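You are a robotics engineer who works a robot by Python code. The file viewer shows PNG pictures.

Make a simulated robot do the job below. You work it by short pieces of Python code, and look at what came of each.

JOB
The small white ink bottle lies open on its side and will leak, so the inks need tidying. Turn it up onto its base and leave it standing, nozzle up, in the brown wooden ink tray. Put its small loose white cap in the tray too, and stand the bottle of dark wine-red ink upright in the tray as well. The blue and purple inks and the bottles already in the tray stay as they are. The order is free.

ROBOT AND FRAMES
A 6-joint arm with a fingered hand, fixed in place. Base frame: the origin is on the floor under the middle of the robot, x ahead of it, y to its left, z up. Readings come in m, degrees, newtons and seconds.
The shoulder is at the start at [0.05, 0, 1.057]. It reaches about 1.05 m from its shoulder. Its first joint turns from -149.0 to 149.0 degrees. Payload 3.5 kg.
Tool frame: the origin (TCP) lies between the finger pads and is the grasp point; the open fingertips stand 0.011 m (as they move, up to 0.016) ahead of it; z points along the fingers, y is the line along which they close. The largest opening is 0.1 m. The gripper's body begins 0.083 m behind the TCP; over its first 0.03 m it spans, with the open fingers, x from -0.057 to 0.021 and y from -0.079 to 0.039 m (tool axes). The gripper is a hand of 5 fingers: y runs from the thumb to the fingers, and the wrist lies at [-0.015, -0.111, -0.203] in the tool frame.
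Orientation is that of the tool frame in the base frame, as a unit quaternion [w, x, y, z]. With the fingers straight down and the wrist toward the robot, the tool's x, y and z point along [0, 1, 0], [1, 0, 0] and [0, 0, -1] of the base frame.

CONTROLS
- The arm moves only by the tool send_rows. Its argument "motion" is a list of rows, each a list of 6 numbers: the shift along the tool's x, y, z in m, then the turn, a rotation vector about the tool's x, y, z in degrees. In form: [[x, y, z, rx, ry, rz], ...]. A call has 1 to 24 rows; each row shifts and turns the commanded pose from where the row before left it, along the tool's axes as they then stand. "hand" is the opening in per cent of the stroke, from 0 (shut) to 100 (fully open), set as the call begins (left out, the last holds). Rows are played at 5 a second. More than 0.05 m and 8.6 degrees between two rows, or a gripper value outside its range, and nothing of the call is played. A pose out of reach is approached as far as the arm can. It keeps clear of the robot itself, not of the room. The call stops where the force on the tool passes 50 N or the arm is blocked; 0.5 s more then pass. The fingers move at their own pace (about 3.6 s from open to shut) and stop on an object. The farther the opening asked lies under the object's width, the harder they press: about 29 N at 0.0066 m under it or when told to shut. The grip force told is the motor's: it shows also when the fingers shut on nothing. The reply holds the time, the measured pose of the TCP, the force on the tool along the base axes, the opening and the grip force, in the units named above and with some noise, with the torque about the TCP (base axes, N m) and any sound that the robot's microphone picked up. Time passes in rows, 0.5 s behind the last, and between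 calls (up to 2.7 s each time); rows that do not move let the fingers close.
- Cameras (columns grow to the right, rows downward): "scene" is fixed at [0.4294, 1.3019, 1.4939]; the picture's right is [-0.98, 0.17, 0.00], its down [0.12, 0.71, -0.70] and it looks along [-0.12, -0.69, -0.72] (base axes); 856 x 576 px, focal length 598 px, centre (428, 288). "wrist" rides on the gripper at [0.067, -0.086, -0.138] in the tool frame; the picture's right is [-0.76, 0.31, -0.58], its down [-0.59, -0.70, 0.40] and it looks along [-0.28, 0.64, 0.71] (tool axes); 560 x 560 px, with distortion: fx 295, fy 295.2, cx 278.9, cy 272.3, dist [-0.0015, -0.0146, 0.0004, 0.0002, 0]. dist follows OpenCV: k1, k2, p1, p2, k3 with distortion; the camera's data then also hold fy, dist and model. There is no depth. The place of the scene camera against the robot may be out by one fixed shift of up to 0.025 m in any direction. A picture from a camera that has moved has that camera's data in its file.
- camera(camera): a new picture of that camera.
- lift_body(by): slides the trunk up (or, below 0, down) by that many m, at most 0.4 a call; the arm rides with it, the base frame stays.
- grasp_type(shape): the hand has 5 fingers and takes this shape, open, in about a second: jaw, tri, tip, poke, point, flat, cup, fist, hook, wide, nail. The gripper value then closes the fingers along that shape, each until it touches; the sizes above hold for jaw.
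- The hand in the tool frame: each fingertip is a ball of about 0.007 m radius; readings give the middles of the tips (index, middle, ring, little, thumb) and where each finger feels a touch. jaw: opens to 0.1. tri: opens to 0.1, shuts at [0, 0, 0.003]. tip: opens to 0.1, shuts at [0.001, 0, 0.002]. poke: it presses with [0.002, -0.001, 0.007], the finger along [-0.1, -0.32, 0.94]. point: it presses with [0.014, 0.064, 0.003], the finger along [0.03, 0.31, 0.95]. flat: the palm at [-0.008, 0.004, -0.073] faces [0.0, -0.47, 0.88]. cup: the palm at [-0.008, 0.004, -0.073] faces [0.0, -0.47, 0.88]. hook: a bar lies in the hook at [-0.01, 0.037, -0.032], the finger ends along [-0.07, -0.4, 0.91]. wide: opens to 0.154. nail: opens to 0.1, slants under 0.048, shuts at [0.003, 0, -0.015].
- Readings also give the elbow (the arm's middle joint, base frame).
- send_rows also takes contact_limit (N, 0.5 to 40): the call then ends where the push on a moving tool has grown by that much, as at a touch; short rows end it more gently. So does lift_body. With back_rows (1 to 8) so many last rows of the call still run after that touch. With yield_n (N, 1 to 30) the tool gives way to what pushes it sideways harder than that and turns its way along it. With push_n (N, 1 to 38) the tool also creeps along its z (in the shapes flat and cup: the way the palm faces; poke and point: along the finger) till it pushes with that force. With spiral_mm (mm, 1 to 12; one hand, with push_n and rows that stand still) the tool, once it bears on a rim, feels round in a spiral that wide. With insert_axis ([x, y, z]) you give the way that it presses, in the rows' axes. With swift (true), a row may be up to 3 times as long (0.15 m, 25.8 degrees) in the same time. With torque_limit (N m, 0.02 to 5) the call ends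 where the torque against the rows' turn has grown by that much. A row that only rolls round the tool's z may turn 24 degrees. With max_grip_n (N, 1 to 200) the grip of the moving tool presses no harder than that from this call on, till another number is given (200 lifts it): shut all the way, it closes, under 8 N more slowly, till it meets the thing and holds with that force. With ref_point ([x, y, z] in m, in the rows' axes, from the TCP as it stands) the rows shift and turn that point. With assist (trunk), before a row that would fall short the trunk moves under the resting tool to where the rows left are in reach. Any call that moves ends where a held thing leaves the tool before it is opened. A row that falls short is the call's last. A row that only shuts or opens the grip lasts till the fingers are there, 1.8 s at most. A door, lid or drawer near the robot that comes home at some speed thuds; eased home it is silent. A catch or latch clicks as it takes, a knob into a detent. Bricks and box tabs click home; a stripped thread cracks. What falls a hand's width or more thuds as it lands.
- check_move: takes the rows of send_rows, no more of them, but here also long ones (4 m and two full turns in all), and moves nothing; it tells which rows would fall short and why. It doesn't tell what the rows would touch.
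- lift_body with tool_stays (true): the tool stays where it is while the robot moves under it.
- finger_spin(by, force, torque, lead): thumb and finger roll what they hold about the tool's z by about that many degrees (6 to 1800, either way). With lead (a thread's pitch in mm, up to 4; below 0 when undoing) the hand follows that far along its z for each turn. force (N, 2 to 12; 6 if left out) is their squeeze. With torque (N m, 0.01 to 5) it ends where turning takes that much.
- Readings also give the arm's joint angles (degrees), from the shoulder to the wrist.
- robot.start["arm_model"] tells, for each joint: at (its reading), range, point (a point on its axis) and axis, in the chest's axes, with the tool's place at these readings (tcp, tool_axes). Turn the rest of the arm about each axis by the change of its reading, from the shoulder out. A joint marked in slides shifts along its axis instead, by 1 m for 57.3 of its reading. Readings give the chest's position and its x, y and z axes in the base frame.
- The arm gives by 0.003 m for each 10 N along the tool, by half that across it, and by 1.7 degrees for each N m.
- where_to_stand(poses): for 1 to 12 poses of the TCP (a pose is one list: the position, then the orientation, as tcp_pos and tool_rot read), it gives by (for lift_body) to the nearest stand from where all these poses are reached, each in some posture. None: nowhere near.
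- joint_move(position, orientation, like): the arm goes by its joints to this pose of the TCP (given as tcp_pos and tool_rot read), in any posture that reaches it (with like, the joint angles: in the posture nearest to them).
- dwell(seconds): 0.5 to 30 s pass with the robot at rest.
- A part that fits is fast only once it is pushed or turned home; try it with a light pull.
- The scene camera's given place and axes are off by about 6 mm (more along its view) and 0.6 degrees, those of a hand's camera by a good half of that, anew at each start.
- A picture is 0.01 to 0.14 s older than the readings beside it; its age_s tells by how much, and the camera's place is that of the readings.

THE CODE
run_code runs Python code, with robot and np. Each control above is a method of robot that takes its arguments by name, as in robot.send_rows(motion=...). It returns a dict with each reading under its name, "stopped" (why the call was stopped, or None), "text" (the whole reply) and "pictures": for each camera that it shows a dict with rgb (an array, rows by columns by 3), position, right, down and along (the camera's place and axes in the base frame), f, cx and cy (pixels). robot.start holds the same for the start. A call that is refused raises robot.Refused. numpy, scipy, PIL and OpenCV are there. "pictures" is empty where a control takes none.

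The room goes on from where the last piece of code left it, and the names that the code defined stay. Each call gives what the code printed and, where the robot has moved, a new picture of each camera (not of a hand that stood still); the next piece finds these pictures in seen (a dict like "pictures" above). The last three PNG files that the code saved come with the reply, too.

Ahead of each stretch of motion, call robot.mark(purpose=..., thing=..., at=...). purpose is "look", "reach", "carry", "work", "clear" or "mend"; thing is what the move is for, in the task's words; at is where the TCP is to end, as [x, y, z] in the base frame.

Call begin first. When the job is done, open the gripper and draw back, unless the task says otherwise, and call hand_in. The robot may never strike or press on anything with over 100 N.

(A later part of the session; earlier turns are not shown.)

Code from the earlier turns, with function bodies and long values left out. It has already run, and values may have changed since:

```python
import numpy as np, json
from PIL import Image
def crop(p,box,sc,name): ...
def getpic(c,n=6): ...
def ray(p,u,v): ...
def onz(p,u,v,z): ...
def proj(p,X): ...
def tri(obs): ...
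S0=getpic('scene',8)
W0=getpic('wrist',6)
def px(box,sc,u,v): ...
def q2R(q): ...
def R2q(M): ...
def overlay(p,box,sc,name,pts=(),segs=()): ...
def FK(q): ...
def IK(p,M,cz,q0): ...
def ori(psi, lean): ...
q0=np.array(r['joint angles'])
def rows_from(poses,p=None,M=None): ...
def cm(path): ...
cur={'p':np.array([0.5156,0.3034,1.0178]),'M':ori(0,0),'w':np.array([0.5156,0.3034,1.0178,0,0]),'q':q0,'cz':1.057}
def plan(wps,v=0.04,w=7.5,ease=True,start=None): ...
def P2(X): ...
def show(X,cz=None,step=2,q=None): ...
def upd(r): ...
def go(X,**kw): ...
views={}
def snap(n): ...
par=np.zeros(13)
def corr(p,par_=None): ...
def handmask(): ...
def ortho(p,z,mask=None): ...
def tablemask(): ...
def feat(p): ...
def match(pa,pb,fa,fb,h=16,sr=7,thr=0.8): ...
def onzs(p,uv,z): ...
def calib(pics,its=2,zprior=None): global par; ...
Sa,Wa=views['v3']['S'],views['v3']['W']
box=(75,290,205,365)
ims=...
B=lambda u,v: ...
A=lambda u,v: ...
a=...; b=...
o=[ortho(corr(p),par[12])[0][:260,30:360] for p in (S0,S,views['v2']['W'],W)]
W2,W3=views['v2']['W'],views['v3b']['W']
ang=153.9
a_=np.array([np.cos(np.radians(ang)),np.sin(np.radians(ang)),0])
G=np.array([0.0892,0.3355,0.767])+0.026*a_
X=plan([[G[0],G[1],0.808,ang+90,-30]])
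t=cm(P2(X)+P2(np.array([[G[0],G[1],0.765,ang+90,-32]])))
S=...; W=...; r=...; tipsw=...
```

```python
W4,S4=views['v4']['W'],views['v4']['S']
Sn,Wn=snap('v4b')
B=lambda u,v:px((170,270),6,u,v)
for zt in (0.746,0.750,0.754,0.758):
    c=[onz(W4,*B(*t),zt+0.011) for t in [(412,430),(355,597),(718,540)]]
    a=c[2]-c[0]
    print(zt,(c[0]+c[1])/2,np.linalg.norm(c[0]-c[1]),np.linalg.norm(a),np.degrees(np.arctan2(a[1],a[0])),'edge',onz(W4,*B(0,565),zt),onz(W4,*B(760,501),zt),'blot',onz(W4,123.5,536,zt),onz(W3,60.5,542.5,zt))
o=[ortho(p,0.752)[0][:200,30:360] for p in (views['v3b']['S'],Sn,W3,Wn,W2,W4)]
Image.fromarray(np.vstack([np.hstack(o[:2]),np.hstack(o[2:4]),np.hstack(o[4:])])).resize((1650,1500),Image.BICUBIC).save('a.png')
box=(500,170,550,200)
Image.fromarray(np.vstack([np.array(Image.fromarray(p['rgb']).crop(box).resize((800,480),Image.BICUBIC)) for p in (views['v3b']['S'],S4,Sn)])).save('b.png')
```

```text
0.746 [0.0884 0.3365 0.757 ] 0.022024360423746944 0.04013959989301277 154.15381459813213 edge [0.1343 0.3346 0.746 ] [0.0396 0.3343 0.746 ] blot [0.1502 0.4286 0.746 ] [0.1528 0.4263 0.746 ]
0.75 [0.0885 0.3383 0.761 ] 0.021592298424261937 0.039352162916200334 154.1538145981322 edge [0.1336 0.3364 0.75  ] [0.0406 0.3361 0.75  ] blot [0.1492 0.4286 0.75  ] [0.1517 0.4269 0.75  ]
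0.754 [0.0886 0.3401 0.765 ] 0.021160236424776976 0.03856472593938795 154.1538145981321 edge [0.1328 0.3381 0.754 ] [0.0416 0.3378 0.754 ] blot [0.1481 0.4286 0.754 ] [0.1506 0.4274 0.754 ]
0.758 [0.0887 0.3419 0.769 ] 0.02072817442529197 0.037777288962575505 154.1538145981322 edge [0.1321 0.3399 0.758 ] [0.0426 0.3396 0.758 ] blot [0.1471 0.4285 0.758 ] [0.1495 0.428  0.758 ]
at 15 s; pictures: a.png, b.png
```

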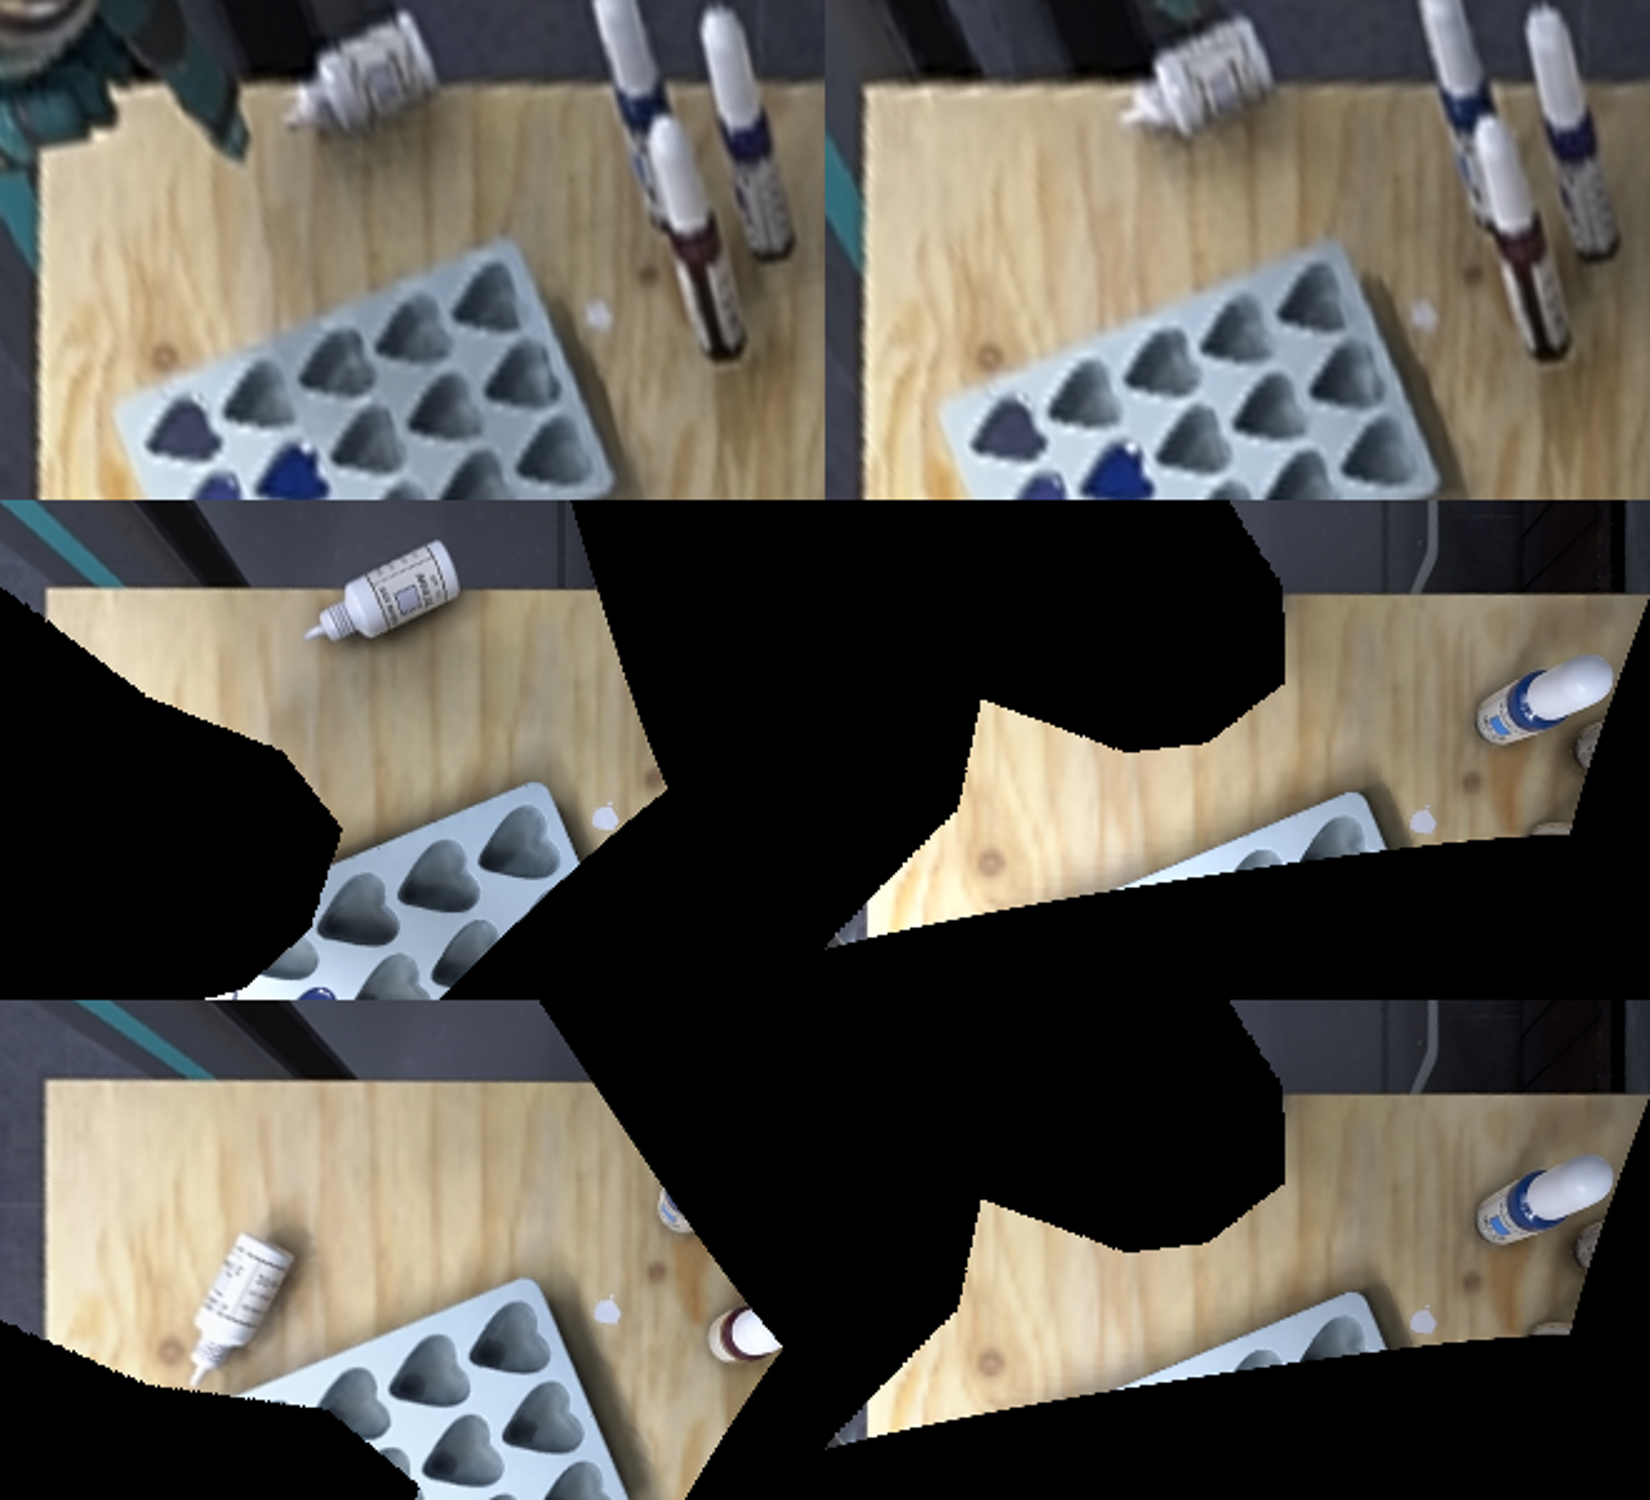

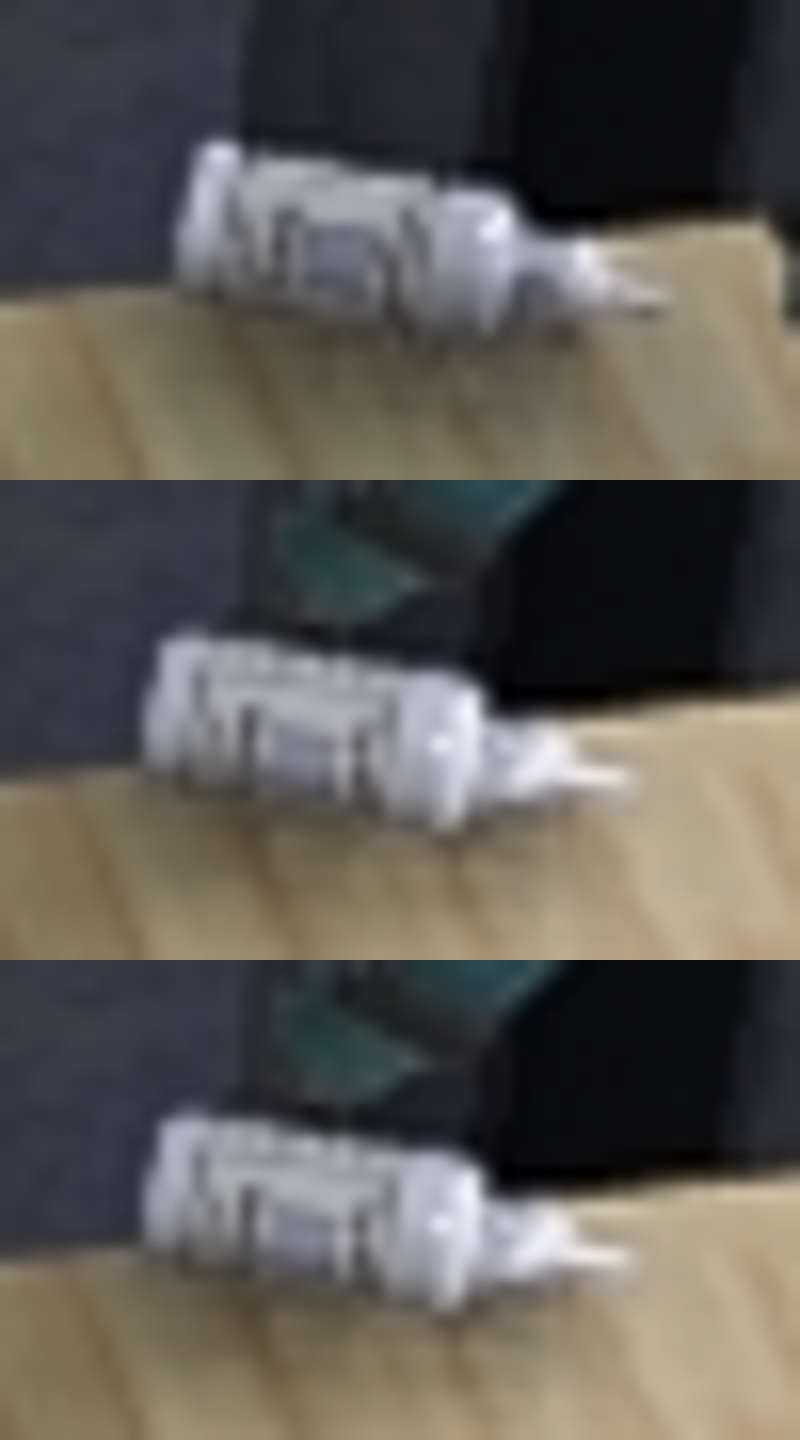

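```python
def meas(Wp):
    # mean TCP from the averaged hand-camera data is less noisy than one reading
    return np.array(cur['r']['tcp_pos'])
err=np.array(cur['r']['tcp_pos'])-cur['p']
ang=154.1;a_=np.array([np.cos(np.radians(ang)),np.sin(np.radians(ang)),0])
TH=31;M=ori(ang+90,-TH)
G=np.array([0.0885,0.3383,0.761])+0.0245*a_
T=G-M@[0.0005,-0.001,0.0036]-err
print(T)
zs=[0.803,0.798,0.793,0.788,0.783,0.778,0.774,0.7705,0.768]+list(np.arange(0.7665,0.7535,-0.0013))
X=np.array([np.r_[cur['w'][:2]+(T[:2]-cur['w'][:2])*min(1,(i+1)/4),z,ang+90,-30-min(1,(i+1)/4)] for i,z in enumerate(zs)])
X=np.vstack([X,X[-1]+[0,0,0.003,0,0]])
print(len(X),cm(P2(X)))
r=go(X,contact_limit=3,back_rows=1); S,W=snap('v5')
overlay(W,(190,260,350,420),6,'a.png',tipsw(r))
overlay(S,(485,140,585,215),10,'b.png',tipsw(r)); print(tipsw(r))
```

```text
[0.0616 0.3512 0.7625]
21 every row is in reach
time_s: 19.5
tcp_pos: [0.0619, 0.3499, 0.7661]
tool_rot: [0.061, 0.939, -0.217, 0.26]
force: [0.6, 0.6, 0.2]
ft_torque: [0.0, -0.03, 0.03]
width: 0.0408
grasp_force: 0.0
shape: tip
fingertips: [[0.0002, 0.026, 0.0036], [-0.0086, -0.0119, -0.0314], [-0.024, -0.0169, -0.0411], [-0.0329, -0.0162, -0.0485], [0.0007, -0.028, 0.0036]]
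joint angles: [-94.9, 61.0, 0.0, 5.4, -2.5, -107.5, -138.3]
elbow: [0.0138, 0.4134, 0.9831]
joints allow a turn about the tool's z of: [50.0, 0.0]
a touch in row 17; it went on from row 21
trunk travel left (down, up): [-0.707, 0.003]
chest position: [-0.0031, 0.0023, 1.2113]
chest axes: [[1.0, 0.0, 0.0019], [0.0, 1.0, -0.0017], [-0.0019, 0.0017, 1.0]]
stopped: None cmd [  0.0616   0.3512   0.7565 244.1    -31.    ] err [ 0.0003 -0.0013  0.0096] [-0.1627 -0.0236  0.0798]
[[0.0523 0.3256 0.7632]
 [0.046  0.371  0.7886]
 [0.0318 0.3834 0.789 ]
 [0.0213 0.3878 0.7907]
 [0.0764 0.374  0.7633]]
at 20 s; pictures: scene, wrist, a.png, b.png
```

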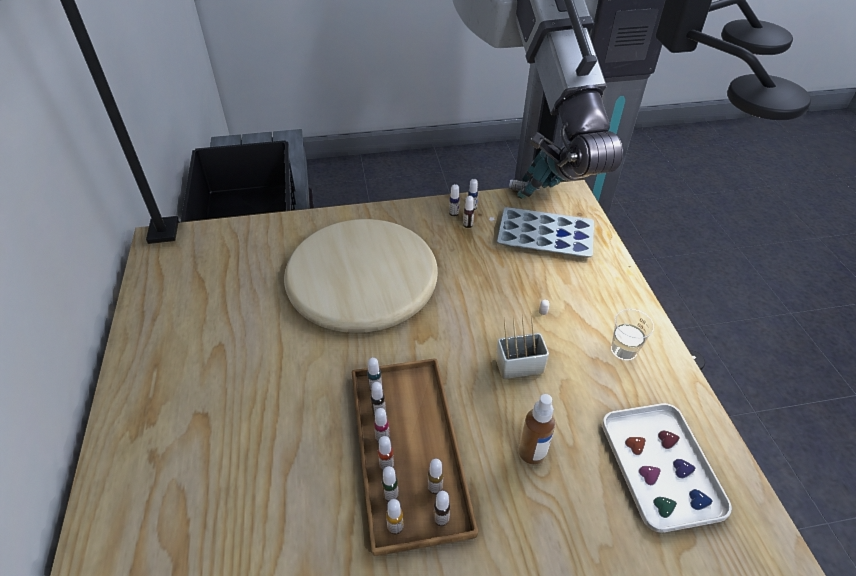

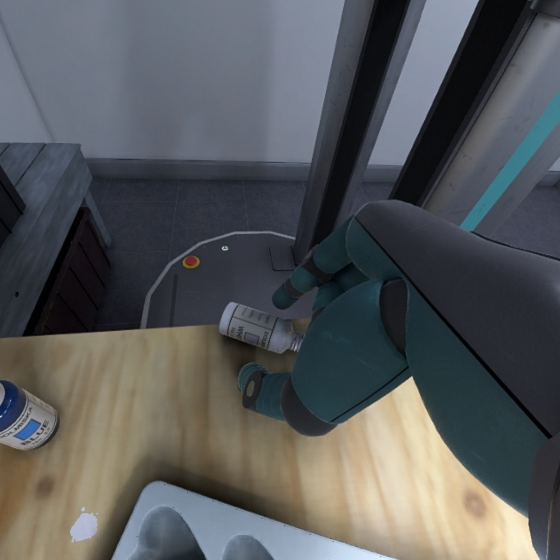

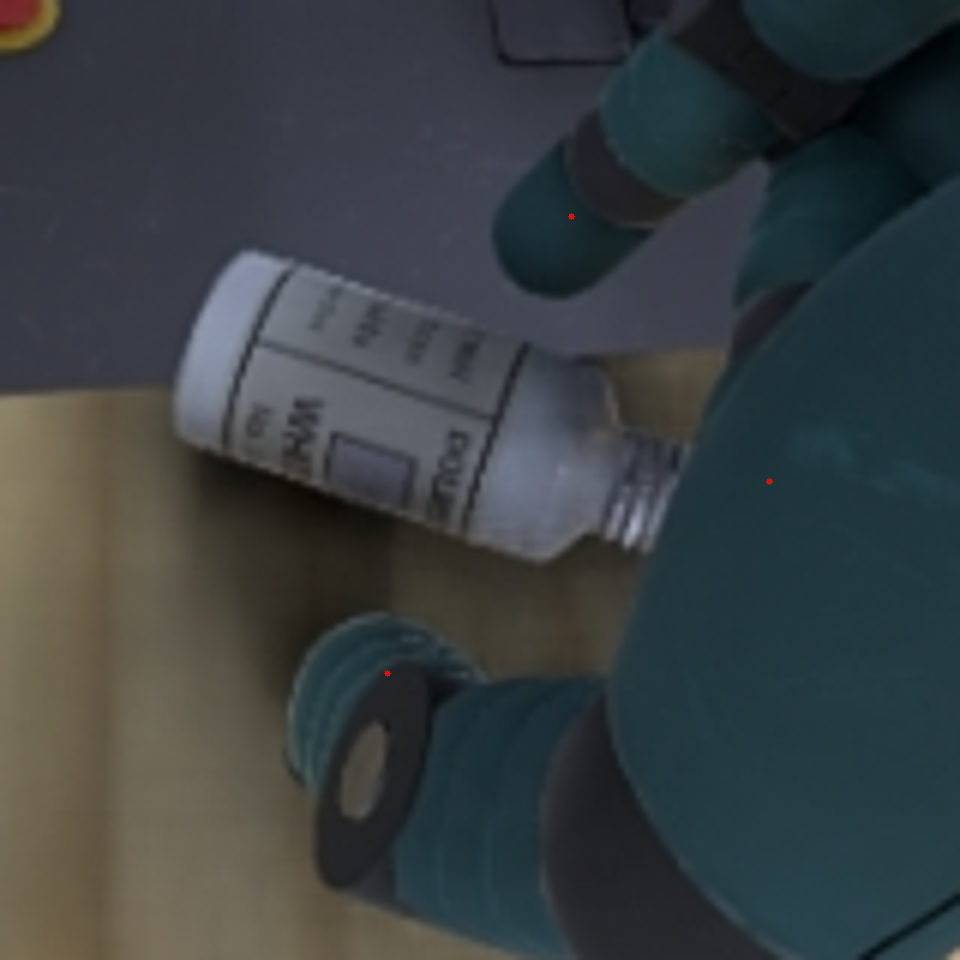

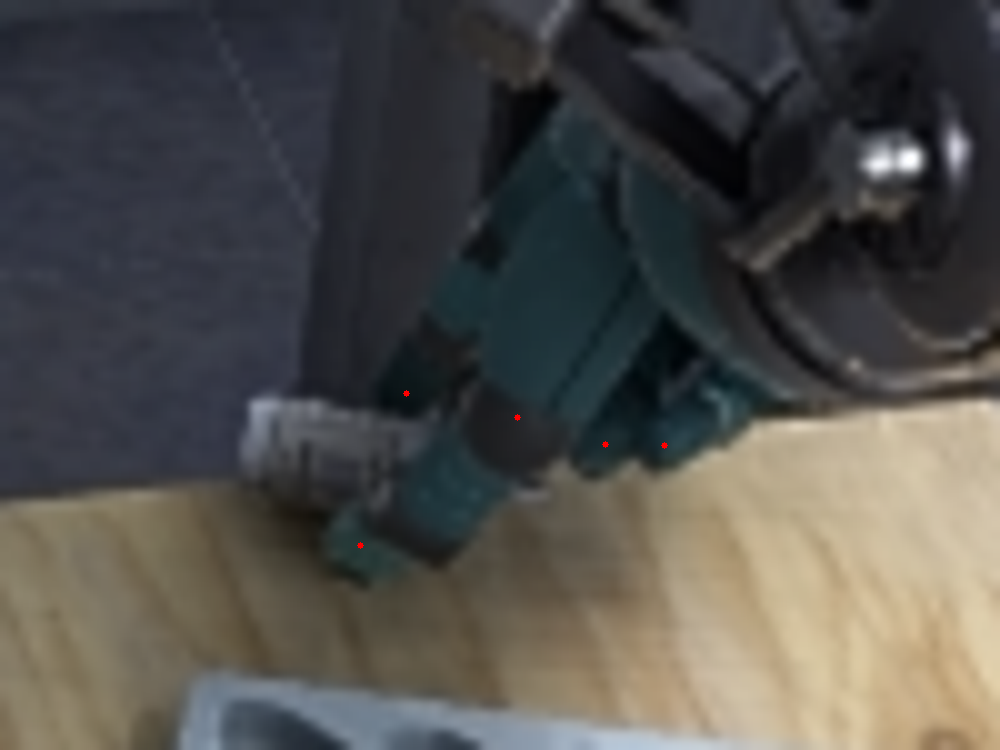

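```python
ps=[robot.camera(camera='wrist')['pictures']['wrist'] for _ in range(10)]
print(np.array([p['position'] for p in ps]).std(0))
for n in ('v1','v2','v3','v3b','v4','v4b','v5'):
    v=views[n];Mv=q2R(v['r']['tool_rot'])
    print(n,Mv.T@(v['W']['position']-np.array(v['r']['tcp_pos'])), v['W']['position']-Mv@[0.067,-0.086,-0.138], v['r']['tcp_pos'], FK(v['r']['joint angles'])[0]@np.array(v['r']['chest axes'])+v['r']['chest position'])
B=lambda u,v:px((190,260),6,u,v)
for zt in (0.748,0.750,0.752,0.754):
    c=[onz(W,*B(*t),zt+0.011) for t in [(245,248),(178,438),(598,368),(543,563)]]
    a=c[2]-c[0]+c[3]-c[1]
    print(zt,(c[0]+c[1])/2,np.linalg.norm(c[0]-c[1]),np.linalg.norm(c[2]-c[3]),np.linalg.norm(a)/2,np.degrees(np.arctan2(a[1],a[0])),'edge',onz(W,*B(0,396),zt),'blot',onz(W,84,526.5,zt))
```

```text
[0. 0. 0.]
v1 [ 0.0667 -0.0858 -0.1378] [0.3008 0.6191 0.9514] [0.3005, 0.6189, 0.9516] [0.3018 0.6169 0.9518]
v2 [ 0.0675 -0.0875 -0.1383] [0.0617 0.4696 0.8711] [0.0602, 0.4697, 0.8707] [0.0619 0.4681 0.8706]
v3 [ 0.0649 -0.0865 -0.1385] [0.0126 0.4234 0.8186] [0.0131, 0.4213, 0.819] [0.0125 0.4212 0.8191]
v3b [ 0.0649 -0.0865 -0.1385] [0.0126 0.4234 0.8186] [0.0131, 0.4213, 0.819] [0.0125 0.4212 0.8191]
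v4 [ 0.0639 -0.0863 -0.1381] [0.0658 0.3463 0.8078] [0.0682, 0.3448, 0.8093] [0.0669 0.3441 0.8101]
v4b [ 0.0639 -0.0863 -0.1381] [0.0658 0.3463 0.8078] [0.0682, 0.3448, 0.8093] [0.0669 0.3441 0.8101]
v5 [ 0.0664 -0.0872 -0.1365] [0.0626 0.3508 0.7645] [0.0619, 0.3499, 0.7661] [0.0616 0.3503 0.7661]
0.748 [0.0908 0.3357 0.759 ] 0.0233110921747749 0.022638335745202198 0.03873997221115748 154.21526702060544 edge [0.1132 0.3342 0.748 ] blot [0.1522 0.428  0.748 ]
0.75 [0.0908 0.337  0.761 ] 0.023016388101768884 0.022352136810370314 0.03825021276474591 154.21526702060532 edge [0.1129 0.3354 0.75  ] blot [0.1515 0.428  0.75  ]
0.752 [0.0907 0.3382 0.763 ] 0.022721684028762918 0.02206593787553838 0.03776045331833428 154.2152670206054 edge [0.1126 0.3366 0.752 ] blot [0.1507 0.4281 0.752 ]
0.754 [0.0907 0.3395 0.765 ] 0.0224269799557569 0.021779738940706544 0.0372706938719227 154.21526702060538 edge [0.1124 0.3378 0.754 ] blot [0.15   0.4282 0.754 ]
at 20 s; pictures: none, as the robot has not moved
```

```python
def setcur(p):
    cur['p']=np.array(p,float);cur['w'][:3]=p
def est(v):
    r=v['r'];Mv=q2R(r['tool_rot'])
    return (np.array(r['tcp_pos'])+v['W']['position']-Mv@[0.0665,-0.0863,-0.138])/2
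setcur([0.0620,0.3504,0.7655])
robot.mark(purpose='reach',thing='small white ink bottle',at=[0.062,0.3504,0.7645])
w=cur['w']+[0,0,-0.001,0,0]
r=go(np.array([w]*5),hand=0,max_grip_n=6); S,W=snap('v6')
overlay(W,(190,260,350,420),6,'a.png',tipsw(r))
```

```text
time_s: 21.0
tcp_pos: [0.0619, 0.3494, 0.7656]
tool_rot: [0.061, 0.939, -0.217, 0.26]
force: [-0.4, -0.1, -0.4]
mean force: [0.21, -0.15, -0.01]
ft_torque: [0.0, 0.02, -0.02]
width: 0.023
grasp_force: 5.7
shape: tip
fingertips: [[0.0007, 0.0158, 0.003], [-0.0086, -0.0119, -0.0314], [-0.024, -0.0169, -0.0411], [-0.0329, -0.0162, -0.0485], [0.0005, -0.0164, 0.0037]]
touch: [[0.0012, 0.0094, 0.0038], -, -, -, [-0.0008, -0.0094, 0.0035]]
joint angles: [-94.9, 60.9, 0.0, 5.4, -2.5, -107.4, -138.3]
elbow: [0.0134, 0.4088, 0.9797]
joints allow a turn about the tool's z of: [50.0, 0.0]
trunk travel left (down, up): [-0.707, 0.003]
chest position: [-0.0031, 0.0023, 1.2113]
chest axes: [[1.0, 0.0, 0.002], [0.0, 1.0, -0.0017], [-0.002, 0.0017, 1.0]]
stopped: None cmd [  0.062    0.3504   0.7645 244.1    -31.    ] err [-0.0001 -0.001   0.0011] [-0.1627 -0.0236  0.0798]
at 21 s; pictures: scene, wrist, a.png
```

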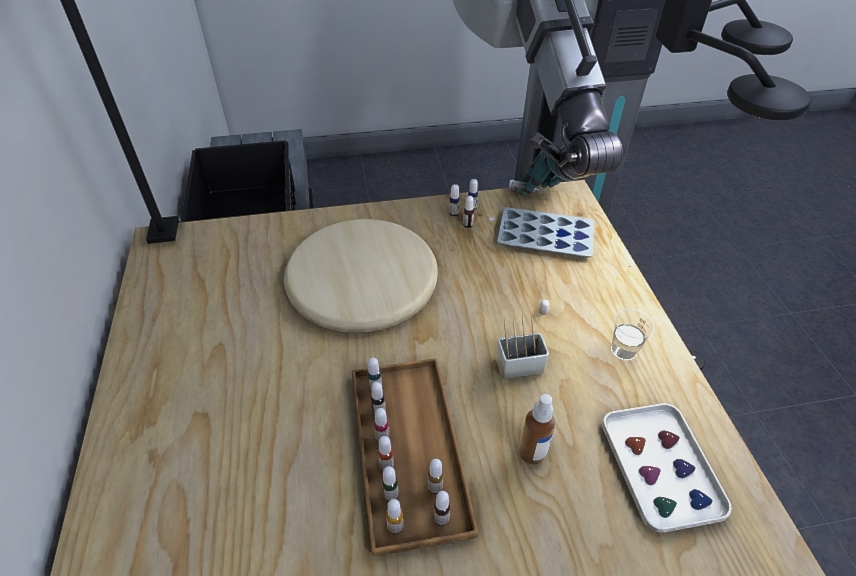

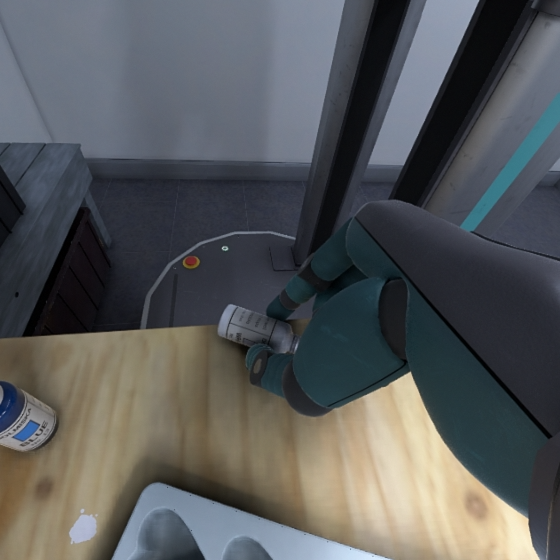

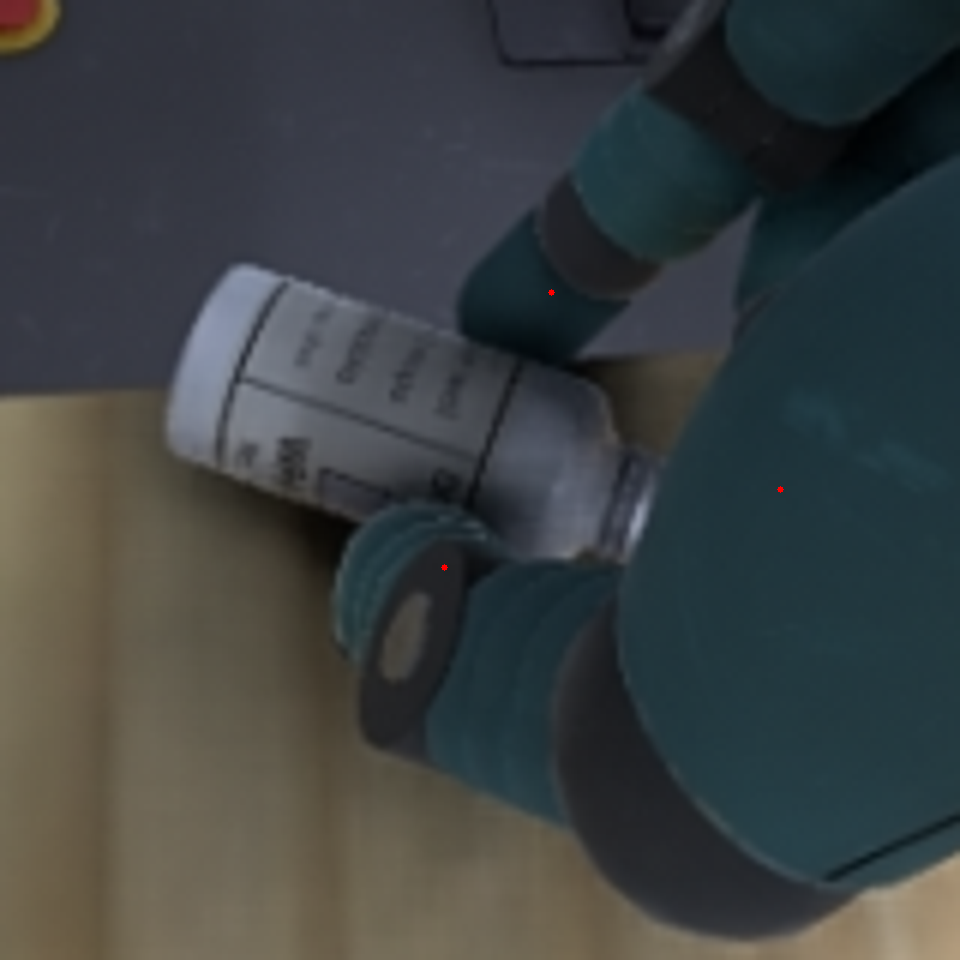

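```python
W1v=views['v1']['W']
print('tray corner',tri([(S0,436,359),(W1v,240,301)]),tri([(S0,477,531),(W1v,305,201)]))
X=plan([[0.063,0.366,0.81,241,-26],[0.10,0.48,0.875,208,2],[0.24,0.69,0.895,158,40],[0.355,0.865,0.85,127,59]],v=0.048,w=8.2)
show(X); t=cm(P2(X[:24]));print(len(X),t)
print(cm(P2(X[::2])+P2(X[-1:])+P2(np.array([[0.36,0.88,0.78,127,59]]))))
if t.startswith('every') and len(X)<=24:
    robot.mark(purpose='carry',thing='small white ink bottle',at=[0.36,0.88,0.785])
    r=go(X); S,W=snap('v7')
    overlay(W,(190,260,350,420),6,'a.png',tipsw(r))
    overlay(S,(340,290,520,490),5,'b.png',tipsw(r))
```

```text
tray corner (array([0.3191, 0.7485, 0.7578]), [np.float64(9.53378878146282e-05), np.float64(9.533788781467411e-05)]) (array([0.3189, 1.0196, 0.763 ]), [np.float64(0.00020288314779099158), np.float64(0.00020288314779098507)])
0 [  0.062   0.355   0.782 243.185 -29.326] [ -94.   63.    0.    5.   -1. -109. -139.] wrist [0.012 0.505 0.952] cam [0.093 0.436 0.936]
2 [  0.067   0.39    0.835 234.795 -19.317] [ -88.   70.    0.    5.    7. -111. -140.] wrist [0.065 0.528 1.022] cam [0.131 0.45  0.987]
4 [  0.08    0.43    0.86  222.544  -9.199] [ -82.   74.    0.    5.   17. -108. -137.] wrist [0.13  0.54  1.058] cam [0.173 0.456 1.007]
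6 [  0.097   0.473   0.874 209.926   0.467] [ -76.   76.    0.    5.   27. -102. -134.] wrist [0.187 0.54  1.077] cam [0.206 0.457 1.011]
8 [  0.12    0.52    0.882 197.526  10.412] [ -71.   77.    0.    6.   35.  -94. -133.] wrist [0.233 0.532 1.084] cam [0.23  0.459 1.006]
10 [  0.154   0.57    0.889 185.044  20.252] [ -67.   77.    0.    6.   42.  -82. -132.] wrist [0.269 0.523 1.084] cam [0.249 0.467 0.995]
12 [  0.193   0.623   0.893 172.371  29.846] [ -65.   77.    0.    6.   48.  -69. -132.] wrist [0.291 0.522 1.077] cam [0.262 0.486 0.979]
14 [  0.235   0.683   0.895 159.41   39.045] [ -65.   76.    0.    7.   52.  -53. -132.] wrist [0.298 0.535 1.062] cam [0.267 0.523 0.96 ]
16 [  0.281   0.752   0.886 146.091  47.717] [ -67.   74.    0.   10.   56.  -35. -132.] wrist [0.295 0.574 1.034] cam [0.27  0.582 0.929]
18 [  0.33    0.828   0.863 133.144  55.495] [ -69.   72.    0.   14.   56.  -17. -130.] wrist [0.291 0.638 0.99 ] cam [0.279 0.661 0.886]
20 [  0.355   0.865   0.85  127.     59.   ] [ -71.   71.    0.   16.   51.   -9. -124.] wrist [0.289 0.676 0.967] cam [0.285 0.704 0.864]
21 every row is in reach
every row is in reach
time_s: 25.7
tcp_pos: [0.3548, 0.8635, 0.8479]
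tool_rot: [0.466, -0.275, 0.826, 0.157]
force: [0.2, 0.1, 0.0]
ft_torque: [-0.01, 0.03, 0.03]
width: 0.0233
grasp_force: 6.2
shape: tip
fingertips: [[0.0007, 0.0158, 0.003], [-0.0081, -0.0157, -0.0493], [-0.0234, -0.0193, -0.0546], [-0.0307, -0.0174, -0.0622], [0.0004, -0.0156, 0.0026]]
touch: [[0.001, 0.0101, 0.0029], -, -, -, [-0.0006, -0.0092, 0.005]]
joint angles: [-70.2, 71.1, 0.0, 15.8, 54.3, -9.2, -127.1]
elbow: [0.2629, 0.5828, 1.0014]
joints allow a turn about the tool's z of: [0.0, -60.0]
trunk travel left (down, up): [-0.707, 0.003]
chest position: [-0.0024, 0.0033, 1.2121]
chest axes: [[1.0, 0.0, 0.0013], [0.0, 1.0, -0.0023], [-0.0013, 0.0023, 1.0]]
stopped: None cmd [  0.355   0.865   0.85  127.     59.   ] err [-0.0002 -0.0015 -0.0021] [-0.0284  0.0809  0.1879]
at 26 s; pictures: scene, wrist, a.png, b.png
```

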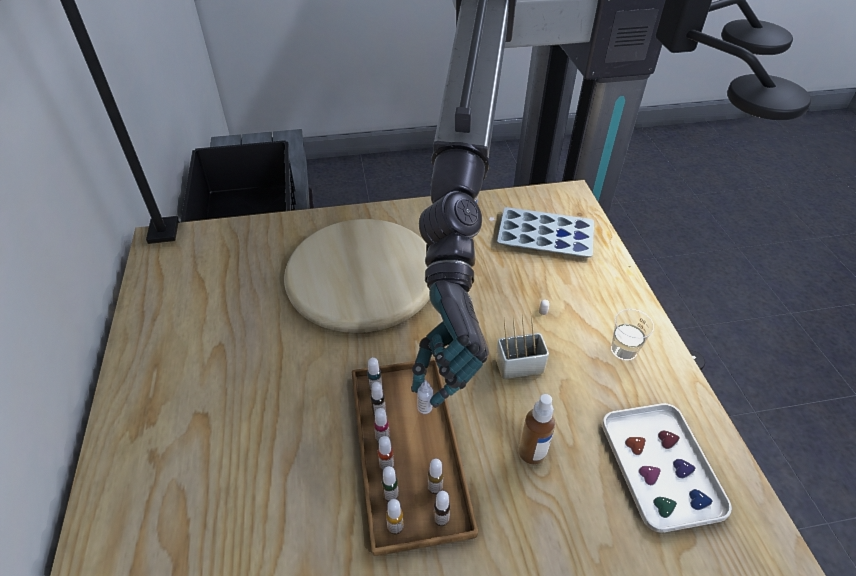

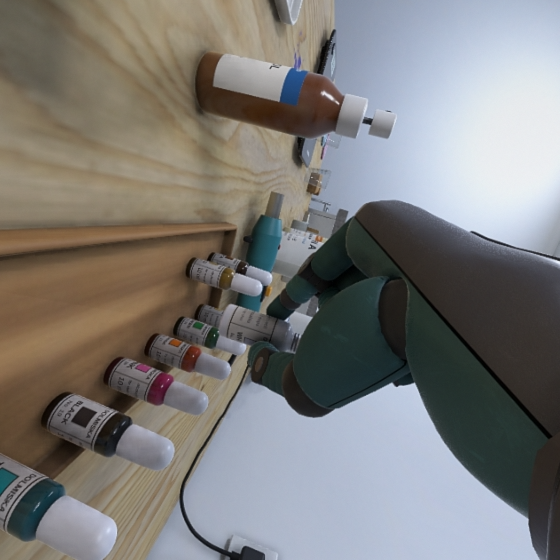

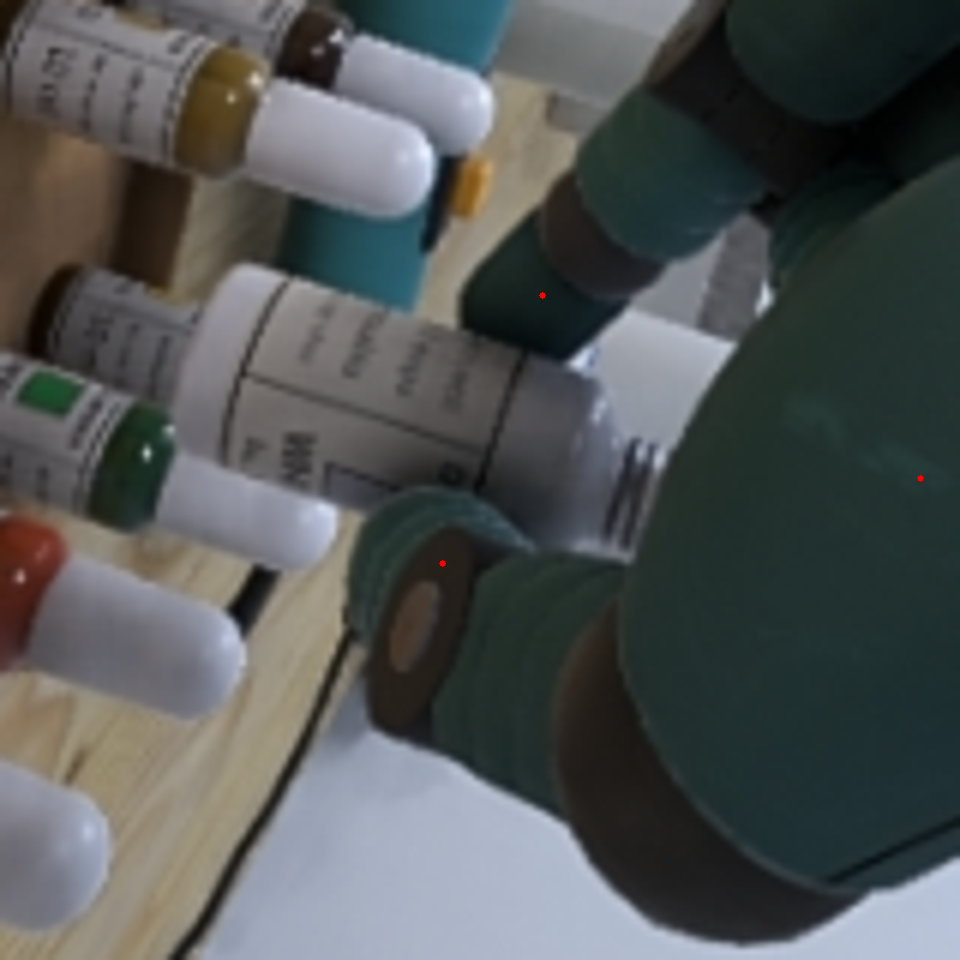

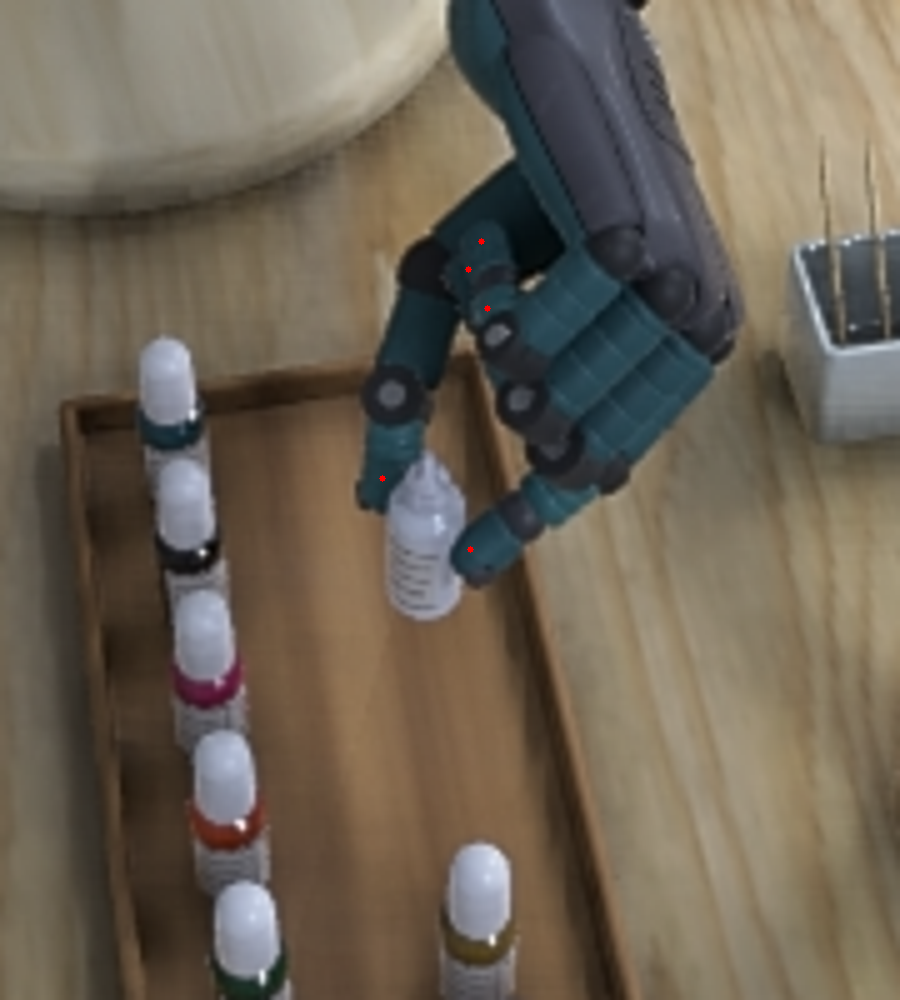

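```python
def cyl(c,r_,h,n=24):
    t=np.linspace(0,2*np.pi,n+1);out=[]
    for z in (0,h):
        P_=np.stack([c[0]+r_*np.cos(t),c[1]+r_*np.sin(t),np.full(n+1,c[2]+z)],1); out+=list(zip(P_,P_[1:]))
    return out
Mv=q2R(r['tool_rot']);tw=W['position']-Mv@[0.0665,-0.0863,-0.138]
g=tw+Mv@[0.0005,0,0.0033];b=g-[0,0,0.0275]
sg=cyl(b,0.011,0.038)+[(b,b+[0,0,0.06])]
overlay(W,(200,280,320,380),8,'a.png',[],sg);overlay(S,(400,365,450,425),14,'b.png',[],sg)
C=lambda u,v:px((340,290),5,u,v)
for n,s_,w_ in [('teal',C(166,362),(88,533)),('black',C(184,485),(156,452)),('pink',C(202,618),(196,402)),('orange',C(221,757),(221.5,369.5)),('olive',C(479,872),(254,287.5))]:
    print(n,tri([(S,*s_),(W,*w_)]))
print('corner',tri([(S0,477,531),(W,236.5,225)]))
X=plan([[0.36,0.88,0.81,129,59],[0.36,0.88,0.78,129,59]],v=0.015);show(X,step=1);print(cm(P2(X)))
```

```text
teal (array([0.4167, 0.777 , 0.8103]), [np.float64(0.0003563568389282071), np.float64(0.0003563568389281969)])
black (array([0.4172, 0.8197, 0.8113]), [np.float64(0.0013044189315238235), np.float64(0.0013044189315239436)])
pink (array([0.4177, 0.863 , 0.8119]), [np.float64(0.0015593791241545456), np.float64(0.0015593791241547464)])
orange (array([0.4178, 0.9055, 0.8127]), [np.float64(0.0013793363960183192), np.float64(0.0013793363960184284)])
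olive (array([0.3593, 0.9484, 0.8125]), [np.float64(0.0016191262221144777), np.float64(0.0016191262221145265)])
corner (array([0.3196, 1.0189, 0.7615]), [np.float64(0.0011314148188425507), np.float64(0.0011314148188424787)])
0 [  0.356   0.868   0.845 127.387  59.   ] [ -71.   71.    0.   16.   54.   -9. -127.] wrist [0.291 0.679 0.963] cam [0.287 0.707 0.859]
1 [  0.358   0.873   0.835 128.098  59.   ] [ -70.   70.    0.   17.   59.  -10. -133.] wrist [0.295 0.683 0.953] cam [0.291 0.711 0.849]
2 [  0.359   0.878   0.822 128.77   59.   ] [ -70.   70.    0.   17.   65.  -10. -139.] wrist [0.299 0.688 0.94 ] cam [0.294 0.716 0.836]
3 [  0.36    0.88    0.808 129.     59.   ] [ -70.   69.    0.   18.   70.  -10. -145.] wrist [0.301 0.689 0.926] cam [0.295 0.717 0.822]
4 [  0.36    0.88    0.794 129.     59.   ] [ -70.   68.    0.   18.   76.  -10. -150.] wrist [0.301 0.689 0.912] cam [0.295 0.717 0.808]
5 [  0.36    0.88    0.785 129.     59.   ] [ -70.   67.    0.   18.   79.   -9. -154.] wrist [0.301 0.689 0.902] cam [0.295 0.717 0.798]
6 [  0.36   0.88   0.78 129.    59.  ] [ -70.   67.    0.   18.   81.   -9. -156.] wrist [0.301 0.689 0.897] cam [0.295 0.717 0.794]
every row is in reach
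at 26 s; pictures: scene, wrist, a.png, b.png
```

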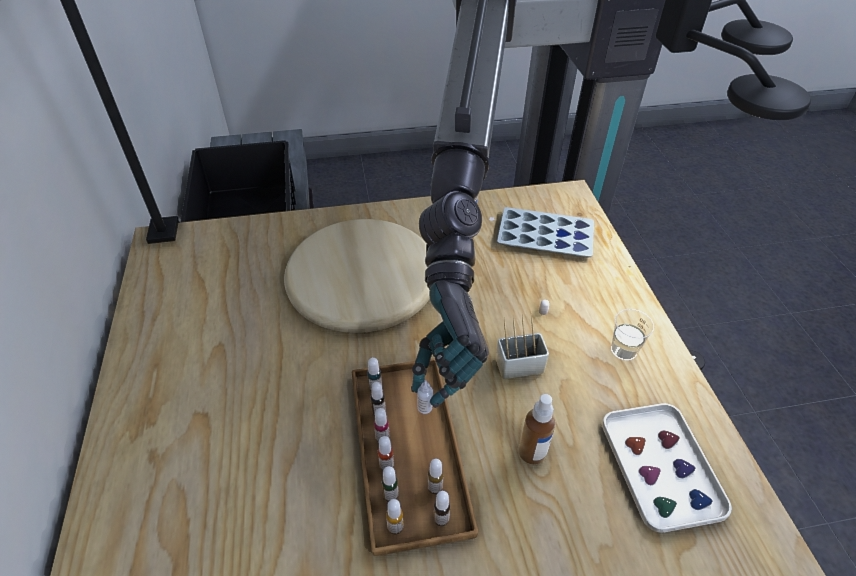

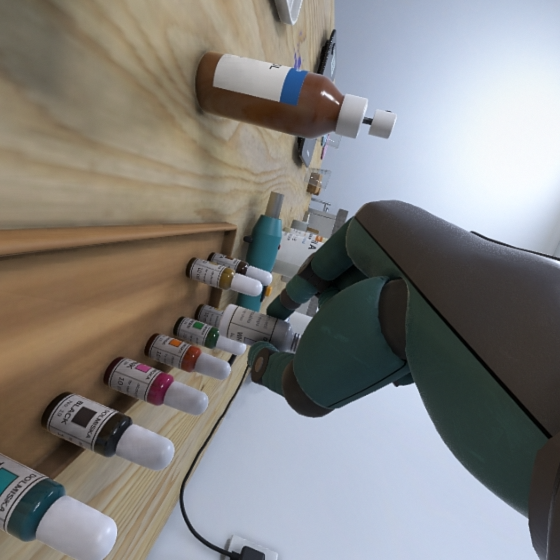

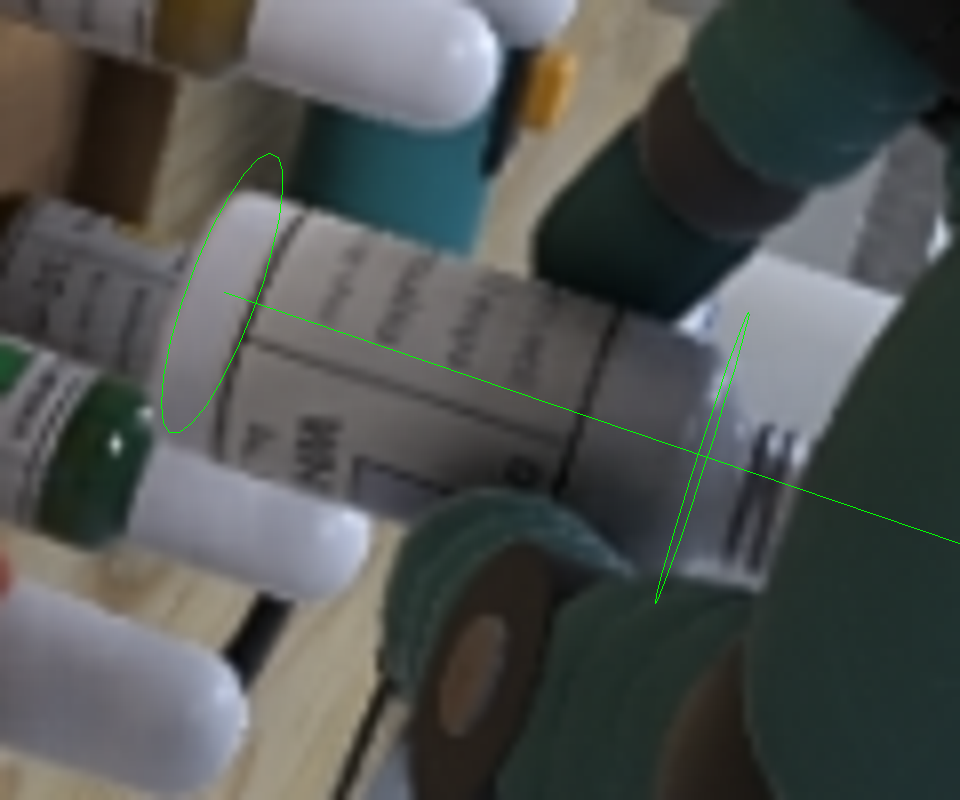

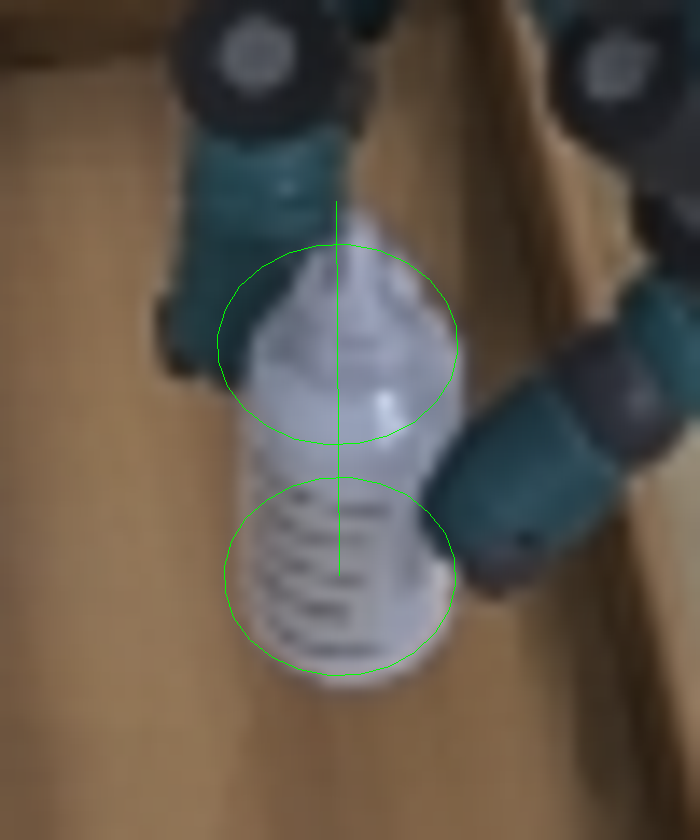

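```python
def descend(xy,zfast,zend,ang=None,step=0.0012,nf=7):
    w=cur['w'].copy(); ang=w[3:] if ang is None else np.array(ang,float)
    X=[]
    for i in range(1,nf+1):
        f=min(1,i/(nf-2)); u=1-(1-i/nf)**1.35
        X.append(np.r_[w[:2]+(np.array(xy)-w[:2])*f,w[2]+(zfast-w[2])*u,w[3:]+(ang-w[3:])*f])
    for z in np.arange(zfast-step,zend,-step): X.append(np.r_[xy,z,ang])
    return np.array(X[:24])
X=descend([0.36,0.88],0.795,0.775);print(X[-1],cm(P2(X)))
r=go(X,contact_limit=2); S,W=snap('v8')
crop(W,(170,250,350,400),6,'a.png');crop(S,(370,380,480,490),8,'b.png')
```

```text
[  0.36     0.88     0.7758 127.      59.    ] every row is in reach
time_s: 31.0
tcp_pos: [0.3606, 0.8797, 0.7838]
tool_rot: [0.466, -0.276, 0.826, 0.158]
force: [0.9, 0.8, 0.5]
ft_torque: [0.01, 0.03, 0.02]
width: 0.0153
grasp_force: 3.0
shape: tip
fingertips: [[0.0007, 0.0158, 0.003], [-0.0088, -0.0136, -0.0411], [-0.0239, -0.0184, -0.0472], [-0.0323, -0.0171, -0.0559], [-0.0006, -0.0149, 0.0029]]
touch: [[-0.0005, 0.0104, 0.005], -, -, -, [-0.0009, -0.0089, 0.0039]]
joint angles: [-70.3, 67.0, 0.0, 18.0, 80.1, -7.6, -153.3]
elbow: [0.2658, 0.601, 0.9419]
joints allow a turn about the tool's z of: [0.0, 0.0]
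trunk travel left (down, up): [-0.707, 0.003]
chest position: [-0.0024, 0.0033, 1.2121]
chest axes: [[1.0, 0.0, 0.0013], [0.0, 1.0, -0.0022], [-0.0013, 0.0022, 1.0]]
stopped in row 19: the force on the tool changed by as much as was asked; the commanded pose now lies on the row's line, as far along as the tool got
stopped: stopped in row 19: the force on the tool changed by as much as was asked; the commanded pose now lies on the row's line, as far along as the tool got cmd [  0.3606   0.8797   0.7838 127.0755  58.933 ] err [0. 0. 0.] [0. 0. 0.]
at 31 s; pictures: scene, wrist, a.png, b.png
```

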